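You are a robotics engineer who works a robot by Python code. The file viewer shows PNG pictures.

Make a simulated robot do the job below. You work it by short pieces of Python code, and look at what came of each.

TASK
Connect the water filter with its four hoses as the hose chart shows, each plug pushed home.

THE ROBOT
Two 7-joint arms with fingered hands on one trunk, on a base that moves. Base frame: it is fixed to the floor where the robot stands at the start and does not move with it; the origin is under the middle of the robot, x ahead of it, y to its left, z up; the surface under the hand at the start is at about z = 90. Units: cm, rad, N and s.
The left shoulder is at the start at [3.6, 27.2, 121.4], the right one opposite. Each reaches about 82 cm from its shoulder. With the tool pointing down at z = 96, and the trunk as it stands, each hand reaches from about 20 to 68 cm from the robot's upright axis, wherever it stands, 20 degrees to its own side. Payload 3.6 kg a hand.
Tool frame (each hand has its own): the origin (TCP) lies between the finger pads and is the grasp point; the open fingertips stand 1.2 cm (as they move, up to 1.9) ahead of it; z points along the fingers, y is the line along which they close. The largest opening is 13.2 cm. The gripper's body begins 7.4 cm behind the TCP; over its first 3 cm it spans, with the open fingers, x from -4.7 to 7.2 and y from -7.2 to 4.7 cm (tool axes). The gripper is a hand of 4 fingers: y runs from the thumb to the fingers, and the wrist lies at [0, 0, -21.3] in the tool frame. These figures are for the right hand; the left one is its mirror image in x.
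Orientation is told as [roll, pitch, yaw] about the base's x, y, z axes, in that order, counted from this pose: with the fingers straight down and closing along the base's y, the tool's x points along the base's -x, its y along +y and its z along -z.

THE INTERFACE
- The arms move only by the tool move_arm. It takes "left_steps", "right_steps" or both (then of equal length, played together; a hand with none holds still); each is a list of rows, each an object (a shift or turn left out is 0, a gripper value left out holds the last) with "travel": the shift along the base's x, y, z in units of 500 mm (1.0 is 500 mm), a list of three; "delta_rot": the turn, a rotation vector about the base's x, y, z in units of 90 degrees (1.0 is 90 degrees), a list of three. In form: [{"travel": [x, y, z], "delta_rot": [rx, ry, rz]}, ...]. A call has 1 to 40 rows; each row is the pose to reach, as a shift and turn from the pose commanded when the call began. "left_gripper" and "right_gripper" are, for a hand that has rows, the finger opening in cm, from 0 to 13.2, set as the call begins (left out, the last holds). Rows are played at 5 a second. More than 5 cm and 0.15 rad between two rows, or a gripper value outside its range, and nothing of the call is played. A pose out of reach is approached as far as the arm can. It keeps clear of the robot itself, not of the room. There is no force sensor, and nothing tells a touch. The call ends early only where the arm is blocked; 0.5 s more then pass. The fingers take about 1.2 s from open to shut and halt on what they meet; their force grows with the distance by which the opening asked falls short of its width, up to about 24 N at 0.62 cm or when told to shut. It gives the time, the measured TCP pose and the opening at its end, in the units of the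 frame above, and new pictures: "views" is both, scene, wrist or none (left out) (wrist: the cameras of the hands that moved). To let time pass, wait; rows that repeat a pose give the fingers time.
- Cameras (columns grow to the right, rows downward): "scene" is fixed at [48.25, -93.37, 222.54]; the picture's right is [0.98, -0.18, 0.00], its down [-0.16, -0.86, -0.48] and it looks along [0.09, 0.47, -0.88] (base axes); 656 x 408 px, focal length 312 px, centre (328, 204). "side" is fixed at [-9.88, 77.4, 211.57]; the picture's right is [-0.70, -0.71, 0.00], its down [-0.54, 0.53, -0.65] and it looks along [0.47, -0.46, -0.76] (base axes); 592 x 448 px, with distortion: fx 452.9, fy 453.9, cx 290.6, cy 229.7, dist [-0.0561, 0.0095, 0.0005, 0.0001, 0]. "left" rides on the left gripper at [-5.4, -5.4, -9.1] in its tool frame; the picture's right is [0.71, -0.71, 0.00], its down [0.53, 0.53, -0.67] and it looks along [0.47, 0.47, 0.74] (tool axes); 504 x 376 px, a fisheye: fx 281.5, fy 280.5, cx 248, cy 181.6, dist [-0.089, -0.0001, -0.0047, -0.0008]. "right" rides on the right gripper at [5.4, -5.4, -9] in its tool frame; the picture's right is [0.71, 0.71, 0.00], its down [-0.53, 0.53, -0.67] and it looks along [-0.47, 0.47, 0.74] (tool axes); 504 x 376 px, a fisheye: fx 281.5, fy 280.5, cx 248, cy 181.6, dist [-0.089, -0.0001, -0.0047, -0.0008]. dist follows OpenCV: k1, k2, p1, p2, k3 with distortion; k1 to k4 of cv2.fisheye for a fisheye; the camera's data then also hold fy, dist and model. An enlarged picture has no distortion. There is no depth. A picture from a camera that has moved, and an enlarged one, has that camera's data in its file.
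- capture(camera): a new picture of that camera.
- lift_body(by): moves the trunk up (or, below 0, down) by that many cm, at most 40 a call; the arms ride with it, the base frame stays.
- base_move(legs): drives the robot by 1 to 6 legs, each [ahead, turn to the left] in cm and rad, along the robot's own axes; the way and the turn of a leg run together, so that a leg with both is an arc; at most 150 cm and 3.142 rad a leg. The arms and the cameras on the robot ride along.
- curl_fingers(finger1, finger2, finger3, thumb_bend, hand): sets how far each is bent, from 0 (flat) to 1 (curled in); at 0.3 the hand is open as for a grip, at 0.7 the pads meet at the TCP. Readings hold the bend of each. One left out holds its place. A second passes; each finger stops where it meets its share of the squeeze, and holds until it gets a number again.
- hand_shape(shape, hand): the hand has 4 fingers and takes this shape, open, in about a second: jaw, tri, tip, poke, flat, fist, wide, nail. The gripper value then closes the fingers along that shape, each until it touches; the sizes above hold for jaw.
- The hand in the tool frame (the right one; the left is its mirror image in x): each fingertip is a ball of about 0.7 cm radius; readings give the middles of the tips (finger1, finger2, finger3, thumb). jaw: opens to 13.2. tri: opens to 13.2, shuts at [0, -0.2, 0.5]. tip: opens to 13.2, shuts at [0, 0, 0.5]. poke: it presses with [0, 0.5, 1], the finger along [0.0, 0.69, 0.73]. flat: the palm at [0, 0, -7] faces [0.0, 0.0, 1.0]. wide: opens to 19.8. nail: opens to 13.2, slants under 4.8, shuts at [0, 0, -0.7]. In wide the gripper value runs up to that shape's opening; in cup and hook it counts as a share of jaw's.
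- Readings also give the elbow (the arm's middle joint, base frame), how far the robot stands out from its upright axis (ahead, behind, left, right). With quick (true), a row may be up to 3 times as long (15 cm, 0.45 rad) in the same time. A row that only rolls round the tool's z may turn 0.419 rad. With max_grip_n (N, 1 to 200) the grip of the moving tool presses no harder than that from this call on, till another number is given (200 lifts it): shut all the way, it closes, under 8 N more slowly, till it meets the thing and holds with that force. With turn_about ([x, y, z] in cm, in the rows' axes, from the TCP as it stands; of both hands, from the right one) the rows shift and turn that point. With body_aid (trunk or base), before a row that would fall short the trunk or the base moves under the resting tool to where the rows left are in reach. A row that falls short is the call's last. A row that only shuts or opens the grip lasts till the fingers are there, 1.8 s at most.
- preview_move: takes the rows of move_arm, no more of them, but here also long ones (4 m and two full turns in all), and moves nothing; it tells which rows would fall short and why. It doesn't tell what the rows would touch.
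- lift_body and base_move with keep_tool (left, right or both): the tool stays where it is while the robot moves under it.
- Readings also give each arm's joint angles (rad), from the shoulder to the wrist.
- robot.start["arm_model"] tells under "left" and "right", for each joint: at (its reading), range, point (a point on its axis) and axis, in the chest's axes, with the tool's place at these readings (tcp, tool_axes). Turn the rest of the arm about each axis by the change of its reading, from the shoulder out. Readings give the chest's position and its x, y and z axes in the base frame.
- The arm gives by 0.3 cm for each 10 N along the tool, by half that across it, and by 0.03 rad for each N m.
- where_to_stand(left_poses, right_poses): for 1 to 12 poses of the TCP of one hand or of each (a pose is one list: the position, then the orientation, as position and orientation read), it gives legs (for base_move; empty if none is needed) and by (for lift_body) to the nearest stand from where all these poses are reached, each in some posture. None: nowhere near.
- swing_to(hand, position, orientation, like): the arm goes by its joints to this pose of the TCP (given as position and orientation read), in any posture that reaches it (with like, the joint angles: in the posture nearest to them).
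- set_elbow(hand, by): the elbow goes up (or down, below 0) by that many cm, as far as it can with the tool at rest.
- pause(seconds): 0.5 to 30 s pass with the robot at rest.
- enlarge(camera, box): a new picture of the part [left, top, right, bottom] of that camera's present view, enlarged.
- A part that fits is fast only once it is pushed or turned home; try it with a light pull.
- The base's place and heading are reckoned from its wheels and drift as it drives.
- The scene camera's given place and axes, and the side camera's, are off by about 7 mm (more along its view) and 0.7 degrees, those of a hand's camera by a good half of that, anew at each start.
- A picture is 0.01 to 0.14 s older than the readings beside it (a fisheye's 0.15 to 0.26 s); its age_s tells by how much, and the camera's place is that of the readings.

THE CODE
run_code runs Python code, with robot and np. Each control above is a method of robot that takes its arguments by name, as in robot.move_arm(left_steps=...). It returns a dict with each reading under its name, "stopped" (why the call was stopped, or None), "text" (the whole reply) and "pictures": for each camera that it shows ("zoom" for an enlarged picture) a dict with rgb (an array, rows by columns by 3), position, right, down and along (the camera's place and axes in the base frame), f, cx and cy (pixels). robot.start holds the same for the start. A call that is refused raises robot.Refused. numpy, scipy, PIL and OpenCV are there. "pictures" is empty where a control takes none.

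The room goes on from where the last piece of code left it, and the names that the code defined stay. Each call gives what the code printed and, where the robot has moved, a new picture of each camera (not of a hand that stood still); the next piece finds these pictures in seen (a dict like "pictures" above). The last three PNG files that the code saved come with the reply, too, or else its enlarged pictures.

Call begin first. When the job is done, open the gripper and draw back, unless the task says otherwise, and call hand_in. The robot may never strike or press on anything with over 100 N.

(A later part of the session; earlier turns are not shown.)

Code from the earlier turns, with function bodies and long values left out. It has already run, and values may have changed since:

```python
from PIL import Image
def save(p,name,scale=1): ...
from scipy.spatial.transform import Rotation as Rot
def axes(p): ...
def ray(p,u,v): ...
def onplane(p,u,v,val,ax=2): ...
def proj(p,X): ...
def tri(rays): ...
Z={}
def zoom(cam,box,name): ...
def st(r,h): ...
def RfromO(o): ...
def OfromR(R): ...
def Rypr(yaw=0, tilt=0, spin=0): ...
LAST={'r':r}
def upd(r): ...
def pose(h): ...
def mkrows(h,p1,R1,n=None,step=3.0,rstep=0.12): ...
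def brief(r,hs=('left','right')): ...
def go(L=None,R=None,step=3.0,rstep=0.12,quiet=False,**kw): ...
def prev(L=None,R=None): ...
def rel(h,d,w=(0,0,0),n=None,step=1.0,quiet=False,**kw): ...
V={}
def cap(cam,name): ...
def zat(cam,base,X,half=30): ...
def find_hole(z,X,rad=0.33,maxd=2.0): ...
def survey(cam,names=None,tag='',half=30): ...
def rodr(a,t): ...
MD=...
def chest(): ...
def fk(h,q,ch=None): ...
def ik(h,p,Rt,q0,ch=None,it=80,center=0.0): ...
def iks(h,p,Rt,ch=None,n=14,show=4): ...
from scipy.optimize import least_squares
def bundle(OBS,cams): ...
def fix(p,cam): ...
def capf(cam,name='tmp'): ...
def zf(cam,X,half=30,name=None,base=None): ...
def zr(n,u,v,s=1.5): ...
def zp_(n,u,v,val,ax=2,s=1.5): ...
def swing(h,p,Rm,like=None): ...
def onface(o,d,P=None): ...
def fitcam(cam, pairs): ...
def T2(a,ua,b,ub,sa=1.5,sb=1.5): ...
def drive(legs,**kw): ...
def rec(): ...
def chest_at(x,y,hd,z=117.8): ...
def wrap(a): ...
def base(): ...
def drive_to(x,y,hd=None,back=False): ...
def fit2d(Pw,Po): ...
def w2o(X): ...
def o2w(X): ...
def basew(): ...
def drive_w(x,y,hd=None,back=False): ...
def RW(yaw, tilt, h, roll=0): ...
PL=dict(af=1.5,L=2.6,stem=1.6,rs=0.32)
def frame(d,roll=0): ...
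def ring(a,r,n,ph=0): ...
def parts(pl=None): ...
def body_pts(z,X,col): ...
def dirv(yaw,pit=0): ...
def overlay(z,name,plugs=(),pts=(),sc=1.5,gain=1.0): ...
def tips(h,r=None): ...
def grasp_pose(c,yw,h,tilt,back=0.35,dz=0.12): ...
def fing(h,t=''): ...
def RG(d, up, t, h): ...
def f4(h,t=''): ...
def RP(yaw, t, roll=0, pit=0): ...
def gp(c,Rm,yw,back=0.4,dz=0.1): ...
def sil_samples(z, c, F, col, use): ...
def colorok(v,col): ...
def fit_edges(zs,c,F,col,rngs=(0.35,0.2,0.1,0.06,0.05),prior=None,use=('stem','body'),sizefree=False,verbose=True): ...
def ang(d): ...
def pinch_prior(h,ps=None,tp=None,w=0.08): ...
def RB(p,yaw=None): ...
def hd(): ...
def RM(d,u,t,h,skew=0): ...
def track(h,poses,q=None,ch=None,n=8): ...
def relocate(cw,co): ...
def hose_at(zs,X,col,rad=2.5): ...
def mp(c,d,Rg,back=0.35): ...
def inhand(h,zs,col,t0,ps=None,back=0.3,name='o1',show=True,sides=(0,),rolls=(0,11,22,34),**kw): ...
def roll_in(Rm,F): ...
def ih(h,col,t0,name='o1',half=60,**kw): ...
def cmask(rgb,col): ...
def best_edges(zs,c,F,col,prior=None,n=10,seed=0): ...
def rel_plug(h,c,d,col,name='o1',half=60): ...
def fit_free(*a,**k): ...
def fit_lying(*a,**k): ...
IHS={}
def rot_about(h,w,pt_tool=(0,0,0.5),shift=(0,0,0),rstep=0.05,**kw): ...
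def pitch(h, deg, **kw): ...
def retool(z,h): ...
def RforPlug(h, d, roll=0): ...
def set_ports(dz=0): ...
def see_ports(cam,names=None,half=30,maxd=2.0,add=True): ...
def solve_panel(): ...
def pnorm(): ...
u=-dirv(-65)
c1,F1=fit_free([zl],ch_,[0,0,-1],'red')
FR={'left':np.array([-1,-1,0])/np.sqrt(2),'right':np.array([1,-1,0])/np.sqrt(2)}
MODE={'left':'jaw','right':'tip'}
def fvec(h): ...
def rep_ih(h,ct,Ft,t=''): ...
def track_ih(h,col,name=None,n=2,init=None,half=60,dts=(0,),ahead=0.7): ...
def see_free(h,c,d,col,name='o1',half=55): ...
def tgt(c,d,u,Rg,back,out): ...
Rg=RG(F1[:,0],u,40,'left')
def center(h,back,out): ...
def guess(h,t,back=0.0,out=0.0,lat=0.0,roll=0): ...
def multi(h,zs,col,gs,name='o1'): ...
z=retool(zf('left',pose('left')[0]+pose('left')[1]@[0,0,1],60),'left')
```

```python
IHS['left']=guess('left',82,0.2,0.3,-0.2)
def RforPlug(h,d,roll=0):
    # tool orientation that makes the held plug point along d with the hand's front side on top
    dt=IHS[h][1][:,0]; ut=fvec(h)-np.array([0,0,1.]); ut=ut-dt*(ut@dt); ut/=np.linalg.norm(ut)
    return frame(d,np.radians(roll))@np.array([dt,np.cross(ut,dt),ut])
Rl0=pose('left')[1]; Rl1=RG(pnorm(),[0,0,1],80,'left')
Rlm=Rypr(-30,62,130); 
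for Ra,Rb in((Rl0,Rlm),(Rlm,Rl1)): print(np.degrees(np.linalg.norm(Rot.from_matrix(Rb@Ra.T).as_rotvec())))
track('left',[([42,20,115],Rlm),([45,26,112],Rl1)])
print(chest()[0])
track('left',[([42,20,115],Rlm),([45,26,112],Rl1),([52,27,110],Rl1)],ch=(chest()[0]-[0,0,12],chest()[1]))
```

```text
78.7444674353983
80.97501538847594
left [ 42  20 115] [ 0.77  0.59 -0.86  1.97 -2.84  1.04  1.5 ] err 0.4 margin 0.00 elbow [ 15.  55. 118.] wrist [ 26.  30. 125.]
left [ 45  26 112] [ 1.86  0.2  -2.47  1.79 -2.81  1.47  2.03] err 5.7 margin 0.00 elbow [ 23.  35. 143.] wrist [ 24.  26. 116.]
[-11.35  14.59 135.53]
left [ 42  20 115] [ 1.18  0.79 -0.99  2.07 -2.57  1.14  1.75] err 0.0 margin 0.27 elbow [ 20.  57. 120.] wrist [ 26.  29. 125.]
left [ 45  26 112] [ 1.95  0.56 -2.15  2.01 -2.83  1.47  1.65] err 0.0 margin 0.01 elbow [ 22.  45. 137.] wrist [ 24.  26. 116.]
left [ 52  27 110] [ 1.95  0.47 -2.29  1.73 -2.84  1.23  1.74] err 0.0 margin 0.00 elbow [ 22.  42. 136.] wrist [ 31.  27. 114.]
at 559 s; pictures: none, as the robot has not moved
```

```python
go(L=([39,20,124],None),R=([38,1,149],RW(-15,30,'right')),step=1.2)
r=upd(robot.lift_body(by=-10)); brief(r)
o=iks('left',[44,26,114],Rl1,n=16,show=4)
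def flip(q): q=np.array(q,float); q[4]=wrap(q[4]+np.pi); q[5]=-q[5]; q[6]=wrap(q[6]+np.pi); return q
q0=np.array(LAST['r']['left_joint angles']); q1,err,mar,P=ik('left',[44,26,114],Rl1,flip(q0)+[0.6,0,-0.6,0,-0.5,0,0]); print(q1,err,mar,P[3])
for s in np.linspace(0,1,6):
    x,Rm,P,A=fk('left',q0+(q1-q0)*s); print(np.round(x),'z',Rm[:,2],'front',Rm@FR['left'],np.round(np.linalg.norm(x-pose('right')[0])))
```

```text
left [ 38.79  19.97 124.17] [37.4, 32.9, 170.7] open 1.12 q [0.9, 0.53, -0.45, 1.86, -1.98, 1.38, 2.26] elb [18.0, 53.0, 122.0]
right [ 38.05   1.11 149.12] [-0.2, 29.8, 165.1] open 1.16 q [2.13, 0.82, -1.29, 1.45, -1.48, 1.77, -0.24] elb [16.0, -20.0, 158.0]
left [ 39.02  19.87 114.31] [37.4, 32.9, 170.7] open 1.12 q [0.93, 0.59, -0.51, 1.86, -1.94, 1.33, 2.29] elb [18.0, 54.0, 113.0]
right [ 37.97   1.04 139.27] [-0.2, 29.8, 165.2] open 1.16 q [2.06, 0.8, -1.15, 1.45, -1.56, 1.86, -0.24] elb [17.0, -21.0, 146.0]
   left [ 1.31  0.71 -1.43  2.06 -0.03 -1.61 -2.19] margin 0.38 elbow [ 21.  54. 123.] wrist [ 23.  26. 118.]
   left [ 0.5   0.08 -0.5   2.03  2.62  1.27 -0.14] margin 0.22 elbow [ 8. 42. 99.] wrist [ 23.  25. 118.]
   left [ 2.05  0.49 -2.26  2.04 -2.78  1.46  1.79] margin 0.07 elbow [ 21.  42. 142.] wrist [ 23.  26. 118.]
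[ 1.74  0.67 -1.91  2.05  0.19 -1.57 -1.73] 9.357899020686992e-06 0.41604633480509134 [ 22.5   49.19 134.32]
[ 39.  20. 114.] z [ 0.33 -0.67 -0.66] front [-0.26  0.61 -0.75] 31.0
[ 30.   7. 121.] z [ 0.02 -0.95 -0.31] front [ 0.54  0.27 -0.79] 21.0
[ 26.   2. 127.] z [-0.04 -1.    0.04] front [ 0.87 -0.05 -0.49] 18.0
[ 31.   2. 126.] z [ 0.29 -0.95  0.14] front [ 0.95  0.28 -0.1 ] 15.0
[ 39.   9. 119.] z [ 0.76 -0.64 -0.04] front [0.57 0.64 0.51] 22.0
[ 44.  26. 114.] z [ 0.98  0.02 -0.17] front [0.17 0.   0.98] 36.0
at 568 s; pictures: scene, right, left, side
```

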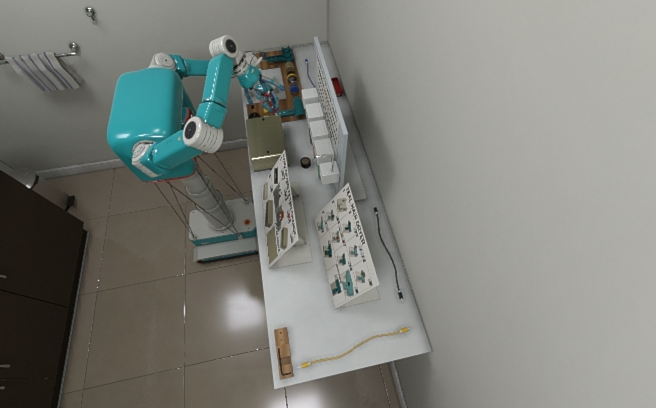

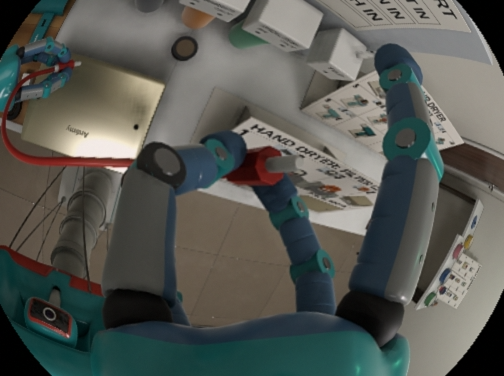

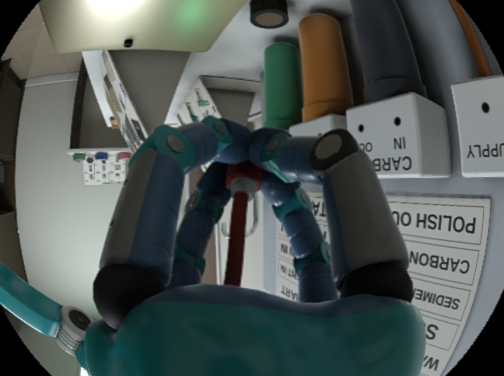

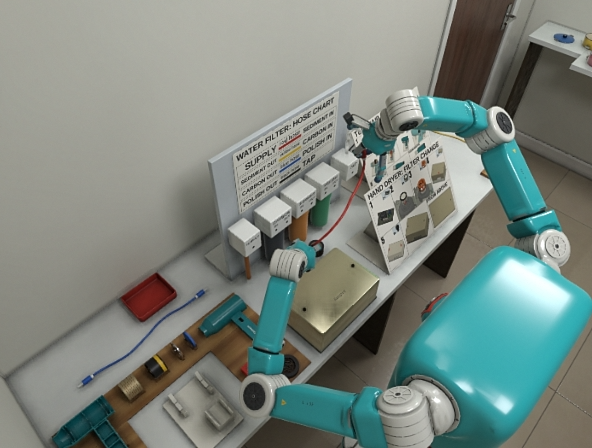

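```python
for c in ('scene','side','left','right'):
    capf(c,c); save(V[c],'v_'+c+'.png',1.5)
im=[Image.open('v_'+c+'.png') for c in ('left','right')]
o=Image.new('RGB',(im[0].width*2,im[0].height)); o.paste(im[0],(0,0)); o.paste(im[1],(im[0].width,0)); o.save('v_lr.png')
Image.open('v_scene.png').save('v_scene.png'); Image.open('v_side.png').save('v_side.png')
print(LAST['r']['text'])
```

```text
clock: 568.1
left_position: [39.02, 19.87, 114.31]
left_orientation: [0.652, 0.575, 2.979]
left_opening: 1.12
left_shape: jaw
left_bend: [0.7, 0.64, 0.68, 0.68]
left_fingertips: [[-0.9, 0.02, 0.35], [0.01, 1.66, 0.47], [1.27, -0.04, 0.33], [-0.02, -0.63, 0.3]]
left_joint angles: [0.93, 0.586, -0.506, 1.859, -1.944, 1.328, 2.292]
left_elbow: [18.08, 54.4, 113.2]
right_position: [37.97, 1.04, 139.27]
right_orientation: [-0.004, 0.52, 2.883]
right_opening: 1.16
right_shape: tip
right_bend: [0.27, 0.68, 0.28, 0.66]
right_fingertips: [[7.59, 0.07, 0.41], [0.05, 1.13, 0.49], [-7.51, -0.03, 0.38], [0.07, -1.23, 0.47]]
right_joint angles: [2.061, 0.798, -1.152, 1.449, -1.559, 1.862, -0.236]
right_elbow: [17.01, -20.86, 146.17]
trunk travel left (down, up): [-53.4, 14.1]
robot x, y, heading: [-11.82, 14.39, 0.0]
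stands out: [57.2, 26.0, 47.2, 41.8]
chest position: [-11.3, 14.48, 125.62]
chest axes: [[1.0, -0.0009, -0.0064], [0.0009, 1.0, 0.0], [0.0064, 0.0, 1.0]]
at 572 s; pictures: v_lr.png, v_scene.png, v_side.png
```

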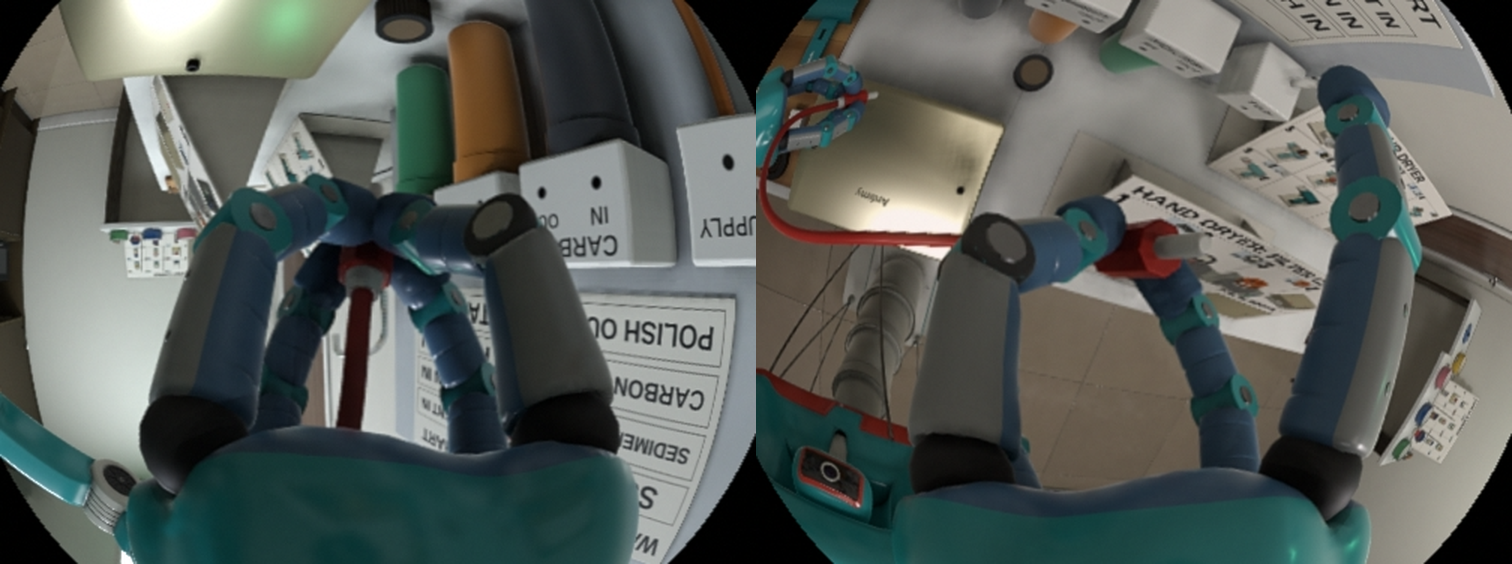

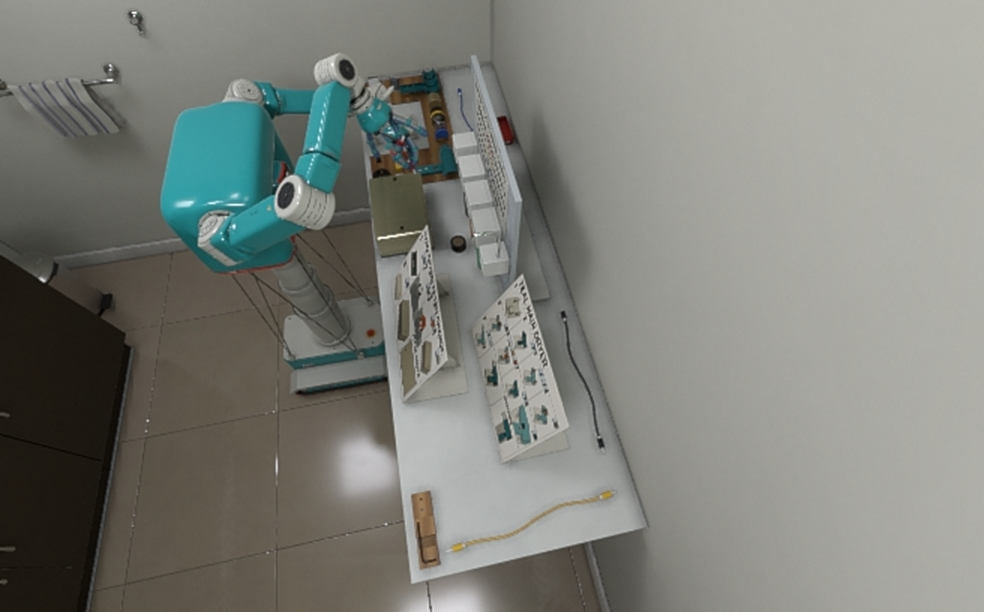

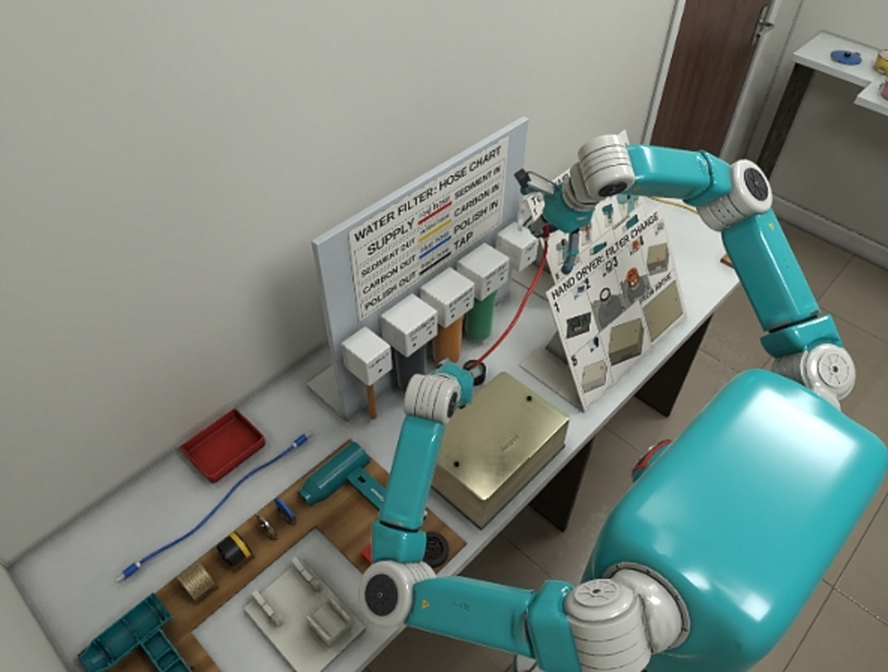

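```python
q0=np.array(LAST['r']['left_joint angles'])
print(MD['left']['rng'])
print('tool axes now',pose('left')[1].round(2))
def jpath(h,qa,qb,n=6):
    for k in range(n+1):
        q=qa+(qb-qa)*k/n; x,Rm,P,A=fk(h,q); print('   ',np.round(x,1),'z',np.round(Rm[:,2],2),'cam',np.round(Rm@np.array([-.707 if h=='left' else .707,-.707,0]),2),'wrist',np.round(P[5]),'elb',np.round(P[3]))
# straight-wrist pose near the present TCP
def straight(h,p,qs,q5,q7):
    f=lambda v: np.r_[fk(h,np.r_[v,q5,0,q7])[0]-p,(v-qs[:4])*0.05]
    s=least_squares(f,qs[:4]); return np.r_[s.x,q5,0,q7]
for up in ([0,0,1],[0,1,1],[0,1,0]):
    Rl1=RG(pnorm(),up,82,'left'); print(up); o=iks('left',(44,26,114),Rl1)
qm=straight('left',np.array([38,19,118.]),q0,-0.9,0.9); print(qm); jpath('left',q0,qm)
```

```text
[[-1.15  2.97]
 [-0.4   2.57]
 [-2.57  2.57]
 [ 0.03  2.51]
 [-2.86  2.86]
 [-2.01  2.01]
 [-3.    3.  ]]
tool axes now [[ 0.83 -0.45  0.33]
 [-0.14 -0.73 -0.67]
 [ 0.54  0.51 -0.67]]
[0, 0, 1]
   left [ 1.25  0.7  -1.39  2.05 -0.11 -1.61 -2.23] margin 0.38 elbow [ 21.  54. 121.] wrist [ 23.  25. 117.]
   left [ 0.5   0.11 -0.53  2.02  2.6   1.24 -0.09] margin 0.25 elbow [ 8. 43. 99.] wrist [ 23.  25. 117.]
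   left [ 2.07  0.45 -2.3   2.04 -2.78  1.49  1.84] margin 0.06 elbow [ 21.  40. 142.] wrist [ 23.  25. 117.]
[0, 1, 1]
   left [ 0.73  0.52 -0.85  2.07 -0.37 -1.32 -2.  ] margin 0.43 elbow [ 14.  54. 107.] wrist [ 23.  28. 116.]
   left [ 0.5   0.23 -0.56  2.05  2.69  1.15  0.75] margin 0.15 elbow [  8.  47. 100.] wrist [ 23.  28. 116.]
[0, 1, 0]
   left [ 0.55  0.4  -0.7   2.05 -0.52 -1.09 -1.36] margin 0.45 elbow [ 10.  51. 102.] wrist [ 23.  28. 114.]
[ 0.61  0.7  -0.73  1.96 -0.9   0.    0.9 ]
    [ 39.   19.9 114.4] z [ 0.33 -0.67 -0.66] cam [-0.26  0.61 -0.75] wrist [ 32.  34. 129.] elb [ 18.  54. 113.]
    [ 36.4  16.9 114.9] z [ 0.23 -0.83 -0.51] cam [-0.08  0.51 -0.86] wrist [ 32.  34. 126.] elb [ 17.  55. 112.]
    [ 34.5  15.  116.2] z [ 0.16 -0.93 -0.33] cam [ 0.06  0.34 -0.94] wrist [ 31.  35. 123.] elb [ 16.  56. 111.]
    [ 33.6  14.4 117.8] z [ 0.15 -0.98 -0.12] cam [ 0.15  0.14 -0.98] wrist [ 30.  35. 120.] elb [ 14.  57. 110.]
    [ 34.   14.9 119.1] z [ 0.21 -0.98  0.06] cam [ 0.21 -0.02 -0.98] wrist [ 30.  36. 118.] elb [ 13.  58. 109.]
    [ 35.6  16.5 119.4] z [ 0.34 -0.92  0.2 ] cam [ 0.26 -0.11 -0.96] wrist [ 28.  36. 115.] elb [ 12.  59. 108.]
    [ 38.  19. 118.] z [ 0.51 -0.83  0.25] cam [ 0.28 -0.12 -0.95] wrist [ 27.  37. 113.] elb [ 10.  59. 107.]
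at 572 s; pictures: none, as the robot has not moved
```

```python
Rl1=RG(pnorm(),[0,1,0],82,'left')
qt,err,mar,P=ik('left',(43,24,114),Rl1,[0.55,0.4,-0.7,2.05,-0.52,-1.09,-1.36],center=0.2); print(qt,err,mar)
jpath('left',q0,qt,8)
print()
qm=straight('left',np.array([39,19,117.]),(q0+qt)/2,(q0[4]+qt[4])/2,(q0[6]+qt[6])/2+0.3); print(qm); jpath('left',q0,qm,4); jpath('left',qm,qt,4)
```

```text
[ 0.61  0.41 -0.79  2.05 -0.55 -1.18 -1.29] 3.0958342040554673e-14 0.44371153940410357
    [ 39.   19.9 114.4] z [ 0.33 -0.67 -0.66] cam [-0.26  0.61 -0.75] wrist [ 32.  34. 129.] elb [ 18.  54. 113.]
    [ 36.   14.2 117.6] z [ 0.23 -0.88 -0.41] cam [ 0.18  0.45 -0.87] wrist [ 31.  33. 126.] elb [ 17.  54. 112.]
    [ 33.7  11.1 122.1] z [ 0.16 -0.98 -0.1 ] cam [ 0.52  0.17 -0.84] wrist [ 30.  32. 124.] elb [ 17.  54. 110.]
    [ 33.1  10.5 126.5] z [ 0.19 -0.96  0.2 ] cam [ 0.74  0.   -0.67] wrist [ 29.  31. 122.] elb [ 16.  53. 109.]
    [ 34.4  12.  129.6] z [ 0.31 -0.84  0.44] cam [ 0.87  0.06 -0.49] wrist [ 28.  30. 120.] elb [ 15.  53. 108.]
    [ 37.3  14.8 130.1] z [ 0.51 -0.67  0.55] cam [ 0.86  0.31 -0.41] wrist [ 27.  29. 118.] elb [ 14.  52. 106.]
    [ 40.6  18.1 127.4] z [ 0.73 -0.47  0.5 ] cam [ 0.67  0.63 -0.39] wrist [ 25.  28. 117.] elb [ 13.  52. 105.]
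    [ 42.9  21.3 121.7] z [ 0.91 -0.28  0.3 ] cam [ 0.37  0.89 -0.28] wrist [ 23.  27. 115.] elb [ 12.  52. 104.]
    [ 43.  24. 114.] z [ 0.99 -0.12  0.  ] cam [ 0.12  0.99 -0.  ] wrist [ 22.  26. 114.] elb [ 11.  51. 103.]

[ 0.56  0.64 -0.69  1.92 -1.25  0.    0.8 ]
    [ 39.   19.9 114.4] z [ 0.33 -0.67 -0.66] cam [-0.26  0.61 -0.75] wrist [ 32.  34. 129.] elb [ 18.  54. 113.]
    [ 36.8  16.1 114.9] z [ 0.25 -0.87 -0.43] cam [ 0.05  0.46 -0.89] wrist [ 32.  35. 124.] elb [ 16.  55. 111.]
    [ 35.8  14.6 116.4] z [ 0.24 -0.96 -0.15] cam [ 0.28  0.22 -0.93] wrist [ 31.  35. 120.] elb [ 14.  56. 109.]
    [ 36.7  15.6 117.7] z [ 0.35 -0.93  0.11] cam [ 0.46  0.07 -0.89] wrist [ 29.  35. 115.] elb [ 12.  57. 107.]
    [ 39.  19. 117.] z [ 0.54 -0.8   0.27] cam [ 0.55  0.1  -0.83] wrist [ 27.  36. 111.] elb [ 10.  58. 105.]
    [ 39.  19. 117.] z [ 0.54 -0.8   0.27] cam [ 0.55  0.1  -0.83] wrist [ 27.  36. 111.] elb [ 10.  58. 105.]
    [ 40.7  20.2 120.2] z [ 0.68 -0.62  0.39] cam [ 0.67  0.32 -0.67] wrist [ 26.  33. 112.] elb [ 10.  56. 105.]
    [ 42.4  21.9 120.5] z [ 0.82 -0.42  0.38] cam [ 0.57  0.63 -0.53] wrist [ 25.  31. 112.] elb [ 11.  55. 104.]
    [ 43.4  23.4 118.2] z [ 0.94 -0.24  0.24] cam [ 0.32  0.89 -0.34] wrist [ 23.  29. 113.] elb [ 11.  53. 103.]
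    [ 43.  24. 114.] z [ 0.99 -0.12  0.  ] cam [ 0.12  0.99 -0.  ] wrist [ 22.  26. 114.] elb [ 11.  51. 103.]
at 572 s; pictures: none, as the robot has not moved
```

```python
x,Rm=fk('left',qm)[:2]
r=swing('left',x+[0,0,0.5],Rm,like=qm)
r=swing('left',(43,24,114),Rl1,like=qt)
f4('left'); f4('right')
```

```text
Traceback (most recent call last):
  File "code87", line 2, in <module>
    r=swing('left',x+[0,0,0.5],Rm,like=qm)
  File "code17", line 7, in swing
    r=upd(robot.swing_to(hand=h,position=[float(v) for v in p],orientation=[float(v) for v in OfromR(Rm)],**kw)); brief(r,[h]); return r
          ~~~~~~~~~~~~~~^^^^^^^^^^^^^^^^^^^^^^^^^^^^^^^^^^^^^^^^^^^^^^^^^^^^^^^^^^^^^^^^^^^^^^^^^^^^^^^^^^^^^^^
Refused: it found no way there; nothing moved
at 572 s; pictures: scene, side
```

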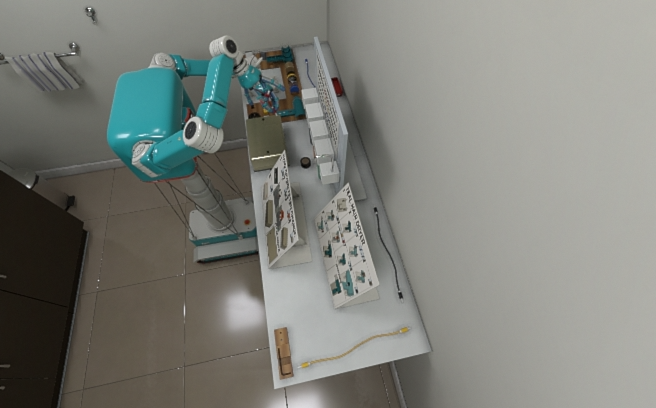

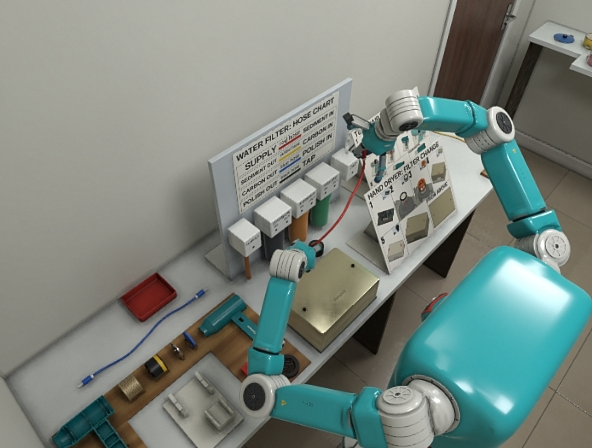

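```python
def bent(h,p,qs,q5,q6,q7):
    f=lambda v: np.r_[fk(h,np.r_[v,q5,q6,q7])[0]-p,(v-qs[:4])*0.05]
    s=least_squares(f,qs[:4]); return np.r_[s.x,q5,q6,q7]
qm=bent('left',np.array([41,21,118.]),(q0+qt)/2,-1.0,-0.5,0.1); print(qm); jpath('left',q0,qm,5); jpath('left',qm,qt,3)
x,Rm=fk('left',qm)[:2]
try:
    r=swing('left',x,Rm,like=qm)
except robot.Refused as e: print('refused',e)
```

```text
[ 0.55  0.56 -0.78  1.98 -1.   -0.5   0.1 ]
    [ 39.   19.9 114.4] z [ 0.33 -0.67 -0.66] cam [-0.26  0.61 -0.75] wrist [ 32.  34. 129.] elb [ 18.  54. 113.]
    [ 36.   14.6 116.2] z [ 0.23 -0.89 -0.39] cam [ 0.13  0.43 -0.89] wrist [ 31.  34. 125.] elb [ 17.  55. 111.]
    [ 34.5  12.3 119.4] z [ 0.21 -0.98 -0.06] cam [ 0.43  0.14 -0.89] wrist [ 30.  33. 121.] elb [ 15.  55. 109.]
    [ 35.2  13.  121.9] z [ 0.31 -0.92  0.24] cam [ 0.62  0.01 -0.78] wrist [ 28.  33. 117.] elb [ 13.  55. 107.]
    [ 37.9  16.2 121.9] z [ 0.53 -0.75  0.4 ] cam [ 0.71  0.13 -0.69] wrist [ 27.  32. 113.] elb [ 11.  55. 105.]
    [ 41.  21. 118.] z [ 0.78 -0.5   0.37] cam [ 0.6   0.44 -0.68] wrist [ 24.  32. 110.] elb [  9.  56. 104.]
    [ 41.  21. 118.] z [ 0.78 -0.5   0.37] cam [ 0.6   0.44 -0.68] wrist [ 24.  32. 110.] elb [  9.  56. 104.]
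    [ 42.4  22.5 118.1] z [ 0.88 -0.35  0.31] cam [ 0.46  0.71 -0.53] wrist [ 24.  30. 111.] elb [ 10.  54. 103.]
    [ 43.2  23.6 116.6] z [ 0.96 -0.21  0.18] cam [ 0.26  0.91 -0.32] wrist [ 23.  28. 113.] elb [ 11.  53. 103.]
    [ 43.  24. 114.] z [ 0.99 -0.12  0.  ] cam [ 0.12  0.99 -0.  ] wrist [ 22.  26. 114.] elb [ 11.  51. 103.]
refused it found no way there; nothing moved
at 572 s; pictures: scene, side
```

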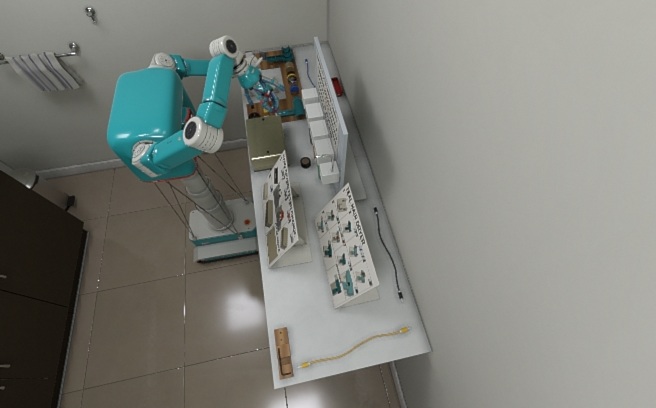

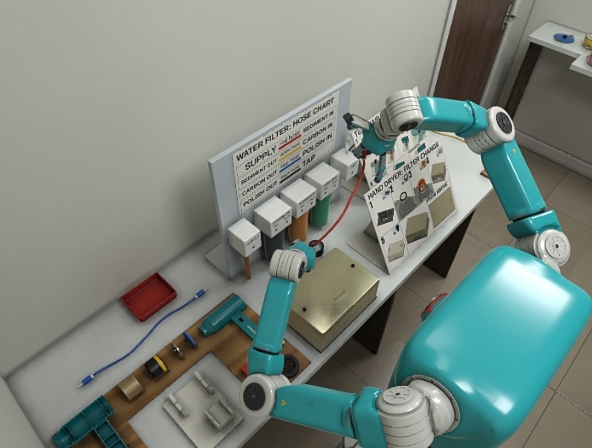

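```python
def qnow(h): return np.array(LAST['r'][h+'_joint angles'],float)
def jrows(h,qs,rstep=0.1,step=2.5):
    qa=qnow(h); x0,R0_=fk(h,qa)[:2]; rows=[]
    for qb in qs:
        qb=np.array(qb,float); S=[fk(h,qa+(qb-qa)*k/10)[:2] for k in range(11)]
        n=int(np.ceil(10*max(max(np.linalg.norm(S[k+1][0]-S[k][0])/step,np.linalg.norm(Rot.from_matrix(S[k+1][1]@S[k][1].T).as_rotvec())/rstep) for k in range(10))))
        for k in range(1,n+1):
            x,Rm=fk(h,qa+(qb-qa)*k/n)[:2]; rows.append({'travel':((x-x0)/50).tolist(),'delta_rot':(Rot.from_matrix(Rm@R0_.T).as_rotvec()/(np.pi/2)).tolist()})
        qa=qb
    return rows
def jgo(h,qs,**kw):
    rows=jrows(h,qs); r=upd(robot.move_arm(**{h+'_steps':rows},**kw)); print(len(rows),'rows'); brief(r,[h]); return r
qa=bent('left',np.array([38,18,118.]),(q0+qt)/2,-1.4,0.25,1.6); print(qa); jpath('left',q0,qa,4)
r=jgo('left',[qa])
```

```text
[ 0.62  0.65 -0.63  1.92 -1.4   0.25  1.6 ]
    [ 39.   19.9 114.4] z [ 0.33 -0.67 -0.66] cam [-0.26  0.61 -0.75] wrist [ 32.  34. 129.] elb [ 18.  54. 113.]
    [ 37.5  17.1 114.8] z [ 0.27 -0.83 -0.48] cam [-0.13  0.46 -0.88] wrist [ 32.  35. 125.] elb [ 16.  55. 111.]
    [ 36.6  15.7 116. ] z [ 0.26 -0.93 -0.26] cam [-0.04  0.26 -0.97] wrist [ 31.  36. 121.] elb [ 15.  56. 110.]
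    [ 36.7  16.  117.3] z [ 0.31 -0.95 -0.03] cam [ 0.02  0.04 -1.  ] wrist [ 30.  36. 118.] elb [ 13.  57. 108.]
    [ 38.  18. 118.] z [ 0.42 -0.89  0.16] cam [ 0.07 -0.14 -0.99] wrist [ 29.  37. 115.] elb [ 11.  58. 107.]
11 rows
left [ 38.07  18.08 117.64] [102.3, 44.5, -145.6] open 1.13 q [0.45, 0.31, -0.29, 1.91, -1.69, 0.66, 1.63] elb [8.0, 50.0, 100.0]
at 575 s; pictures: scene, left, side
```

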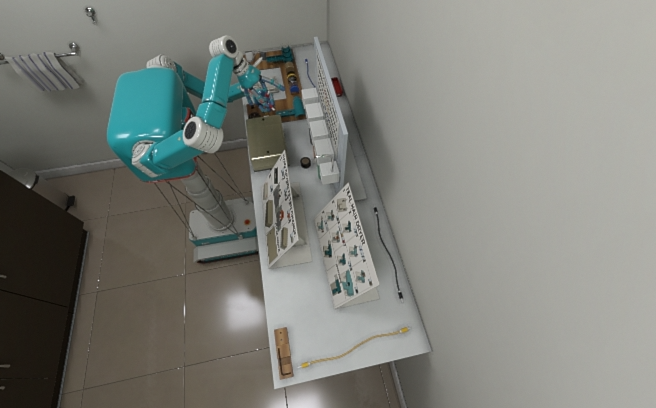

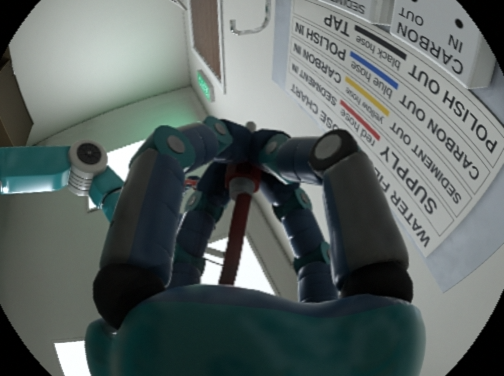

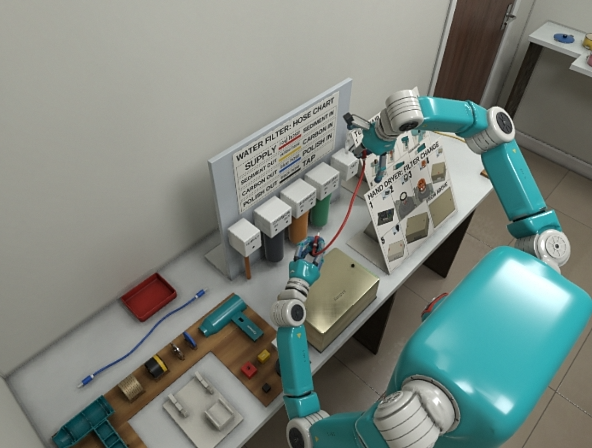

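```python
q1=qnow('left'); jpath('left',q1,qt,6)
try:
    r=swing('left',(43,24,114),Rl1,like=qt)
except robot.Refused as e: print('refused',e)
```

```text
[ 38.   18.  117.9] z [ 0.42 -0.89  0.15] cam [ 0.07 -0.14 -0.99] wrist [ 29.  37. 115.] elb [  8.  50. 100.]
    [ 37.7  17.7 123.3] z [ 0.45 -0.8   0.39] cam [ 0.46 -0.17 -0.87] wrist [ 28.  35. 115.] elb [  8.  50. 101.]
    [ 38.3  18.8 126.5] z [ 0.53 -0.66  0.54] cam [ 0.69 -0.04 -0.72] wrist [ 27.  33. 115.] elb [  9.  50. 101.]
    [ 39.9  20.4 127.2] z [ 0.66 -0.49  0.57] cam [ 0.73  0.24 -0.63] wrist [ 26.  31. 115.] elb [ 10.  51. 101.]
    [ 41.9  21.9 125. ] z [ 0.81 -0.34  0.48] cam [ 0.58  0.58 -0.57] wrist [ 25.  29. 115.] elb [ 10.  51. 102.]
    [ 43.2  23.  120.4] z [ 0.94 -0.22  0.28] cam [ 0.32  0.87 -0.38] wrist [ 23.  28. 114.] elb [ 11.  51. 102.]
    [ 43.  24. 114.] z [ 0.99 -0.12  0.  ] cam [0.12 0.99 0.  ] wrist [ 22.  26. 114.] elb [ 11.  51. 103.]
refused it found no way there; nothing moved
at 579 s; pictures: scene, side
```

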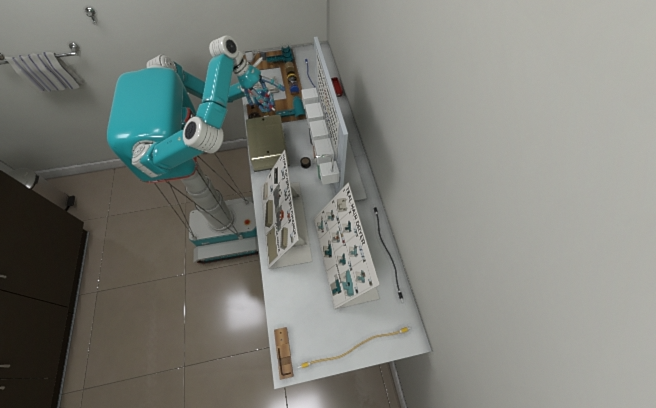

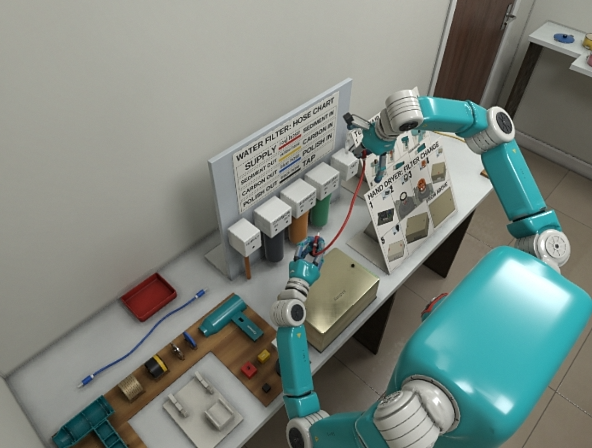

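```python
q1=qnow('left')
qb=q1.copy(); qb[5]=-0.55; qb[3]-=0.25; qb[0]-=0.0
jpath('left',q1,qb,4); jpath('left',qb,qt,4)
rows=jrows('left',[qb,qt],rstep=0.14,step=4.5); print(len(rows))
r=robot.preview_move(left_steps=rows); print(r['text']); print([k for k in r])
```

```text
[ 38.   18.  117.9] z [ 0.42 -0.89  0.15] cam [ 0.07 -0.14 -0.99] wrist [ 29.  37. 115.] elb [  8.  50. 100.]
    [ 42.9  21.9 120.1] z [ 0.61 -0.73  0.32] cam [ 0.14 -0.3  -0.94] wrist [ 30.  37. 113.] elb [  8.  50. 100.]
    [ 46.8  27.2 121.5] z [ 0.74 -0.49  0.46] cam [ 0.25 -0.42 -0.87] wrist [ 31.  38. 112.] elb [  8.  50. 100.]
    [ 49.2  33.6 121.9] z [ 0.81 -0.21  0.55] cam [ 0.4  -0.48 -0.78] wrist [ 32.  38. 110.] elb [  8.  50. 100.]
    [ 49.8  40.4 121.3] z [0.8  0.08 0.59] cam [ 0.55 -0.48 -0.68] wrist [ 33.  39. 109.] elb [  8.  50. 100.]
    [ 49.8  40.4 121.3] z [0.8  0.08 0.59] cam [ 0.55 -0.48 -0.68] wrist [ 33.  39. 109.] elb [  8.  50. 100.]
    [ 48.5  37.3 122.5] z [0.83 0.12 0.55] cam [ 0.56 -0.06 -0.83] wrist [ 31.  35. 111.] elb [  9.  50. 101.]
    [ 47.5  33.6 121.5] z [0.9  0.1  0.43] cam [ 0.36  0.39 -0.85] wrist [ 28.  31. 112.] elb [ 10.  51. 101.]
    [ 46.   29.  118.6] z [0.97 0.02 0.24] cam [ 0.13  0.81 -0.58] wrist [ 25.  29. 113.] elb [ 10.  51. 102.]
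    [ 43.  24. 114.] z [ 0.99 -0.12  0.  ] cam [0.12 0.99 0.  ] wrist [ 22.  26. 114.] elb [ 11.  51. 103.]
30
every row is in reach
left fingertips at the last pose, as now bent (base frame): [[43.4, 24.6, 113.3], [43.5, 22.8, 112.6], [43.2, 23.2, 114.6], [43.4, 24.4, 114.2]]
['stopped', 'text', 'every row is in reach', 'left fingertips at the last pose, as now bent (base frame)', 'pictures']
at 583 s; pictures: scene, side
```

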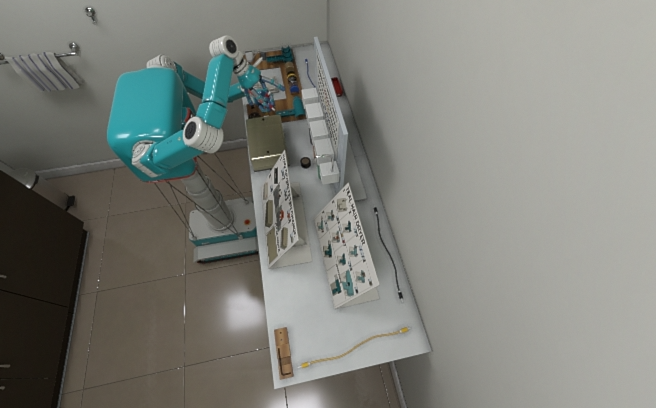

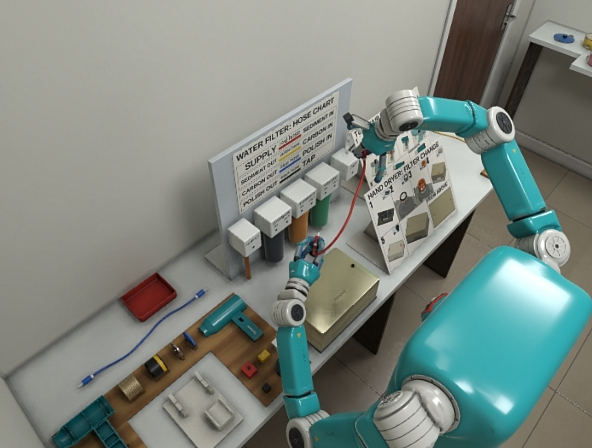

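```python
qb=bent('left',np.array([42,22,121.]),q1,-1.6,-0.55,1.2); print(qb)
jpath('left',q1,qb,4); jpath('left',qb,qt,4)
rows=jrows('left',[qb,qt],rstep=0.14,step=4.5); print(len(rows))
r=robot.preview_move(left_steps=rows); print(r['text'])
```

```text
[ 0.43  0.19 -0.6   1.83 -1.6  -0.55  1.2 ]
    [ 38.   18.  117.9] z [ 0.42 -0.89  0.15] cam [ 0.07 -0.14 -0.99] wrist [ 29.  37. 115.] elb [  8.  50. 100.]
    [ 39.6  17.6 120.2] z [ 0.53 -0.78  0.34] cam [ 0.19 -0.28 -0.94] wrist [ 28.  34. 113.] elb [  7.  49. 100.]
    [ 40.9  18.3 121.6] z [ 0.63 -0.62  0.48] cam [ 0.3  -0.37 -0.88] wrist [ 28.  31. 111.] elb [ 7. 48. 99.]
    [ 41.8  19.9 121.9] z [ 0.72 -0.42  0.56] cam [ 0.4  -0.4  -0.82] wrist [ 26.  29. 110.] elb [ 7. 47. 99.]
    [ 42.  22. 121.] z [ 0.79 -0.19  0.58] cam [ 0.48 -0.39 -0.78] wrist [ 25.  26. 109.] elb [ 6. 46. 99.]
    [ 42.  22. 121.] z [ 0.79 -0.19  0.58] cam [ 0.48 -0.39 -0.78] wrist [ 25.  26. 109.] elb [ 6. 46. 99.]
    [ 42.6  23.5 121.2] z [ 0.85 -0.12  0.52] cam [ 0.52  0.03 -0.85] wrist [ 25.  26. 110.] elb [ 8. 47. 99.]
    [ 43.2  24.3 120. ] z [ 0.92 -0.08  0.39] cam [ 0.38  0.47 -0.79] wrist [ 24.  26. 112.] elb [  9.  48. 101.]
    [ 43.5  24.4 117.5] z [ 0.97 -0.09  0.21] cam [ 0.19  0.84 -0.51] wrist [ 23.  26. 113.] elb [ 10.  50. 102.]
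    [ 43.  24. 114.] z [ 0.99 -0.12  0.  ] cam [0.12 0.99 0.  ] wrist [ 22.  26. 114.] elb [ 11.  51. 103.]
25
every row is in reach
left fingertips at the last pose, as now bent (base frame): [[43.4, 24.6, 113.3], [43.5, 22.8, 112.6], [43.2, 23.2, 114.6], [43.4, 24.4, 114.2]]
at 586 s; pictures: scene, side
```

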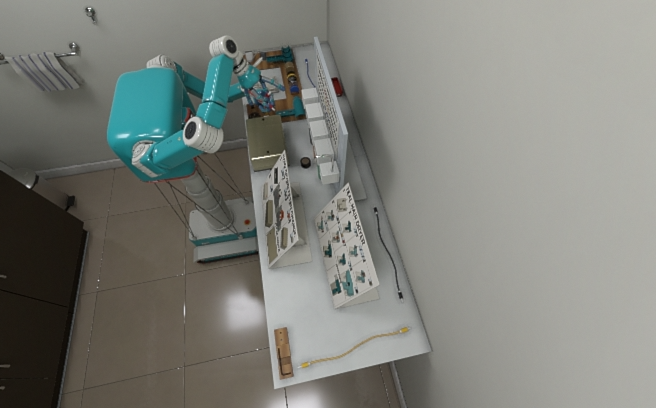

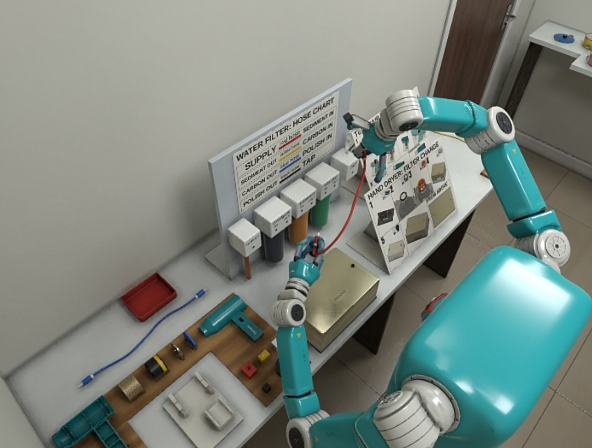

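```python
qb=bent('left',np.array([42,22,123.]),q1,-1.6,-0.55,1.2); print(qb)
rows=jrows('left',[qb],rstep=0.14,step=4.5); r=upd(robot.move_arm(left_steps=rows)); brief(r)
```

```text
[ 0.46  0.18 -0.59  1.83 -1.6  -0.55  1.2 ]
left [ 42.06  22.15 122.74] [131.4, 22.8, -84.6] open 1.12 q [0.37, 0.02, -0.45, 1.82, -1.8, -0.36, 1.27] elb [4.0, 42.0, 98.0]
right [ 38.07   0.96 139.17] [-0.2, 29.8, 165.2] open 1.16 q [2.06, 0.8, -1.15, 1.46, -1.56, 1.86, -0.23] elb [17.0, -21.0, 146.0]
at 593 s; pictures: scene, left, side
```

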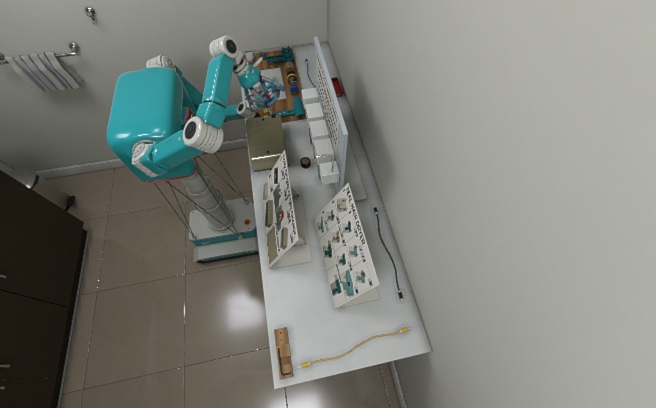

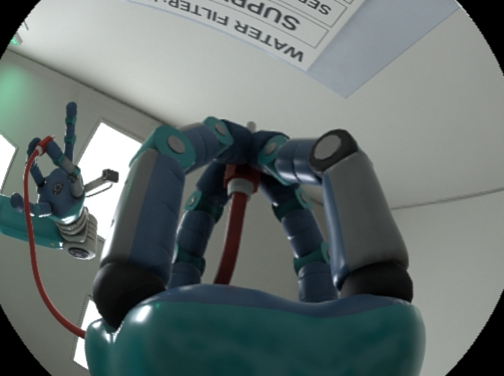

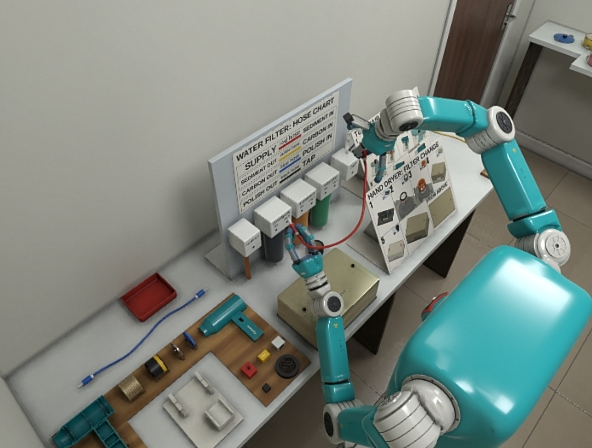

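```python
r=go(R=((39,4,134),RW(-15,30,'right')),step=1.5)
qt,err,mar,P=ik('left',(44,25,114),Rl1,qt,center=0.2)
r=jgo('left',[qt])
r=go(L=((45,26.5,111),Rl1),step=1.5)
z=zf('side',o2w(pose('left')[0]+[2,0,0]),30,'s1')
z=zf('left',pose('left')[0]+[1.2,0,0],60,'l1')
```

```text
right [ 38.9    4.1  133.99] [0.3, 29.9, 165.0] open 1.16 q [2.03, 0.74, -1.25, 1.51, -1.58, 1.75, -0.13] elb [18.0, -19.0, 145.0]
27 rows
left [ 44.1   25.11 113.81] [-90.0, 44.8, 83.3] open 1.12 q [0.57, 0.39, -0.73, 2.03, -0.53, -1.1, -1.34] elb [11.0, 51.0, 102.0]
left [ 45.05  26.38 110.99] [-89.9, 44.9, 83.1] open 1.12 q [0.52, 0.42, -0.73, 1.97, -0.58, -1.01, -1.27] elb [9.0, 52.0, 102.0]
at 605 s; pictures: scene, right, left, side, s1.png, l1.png
```

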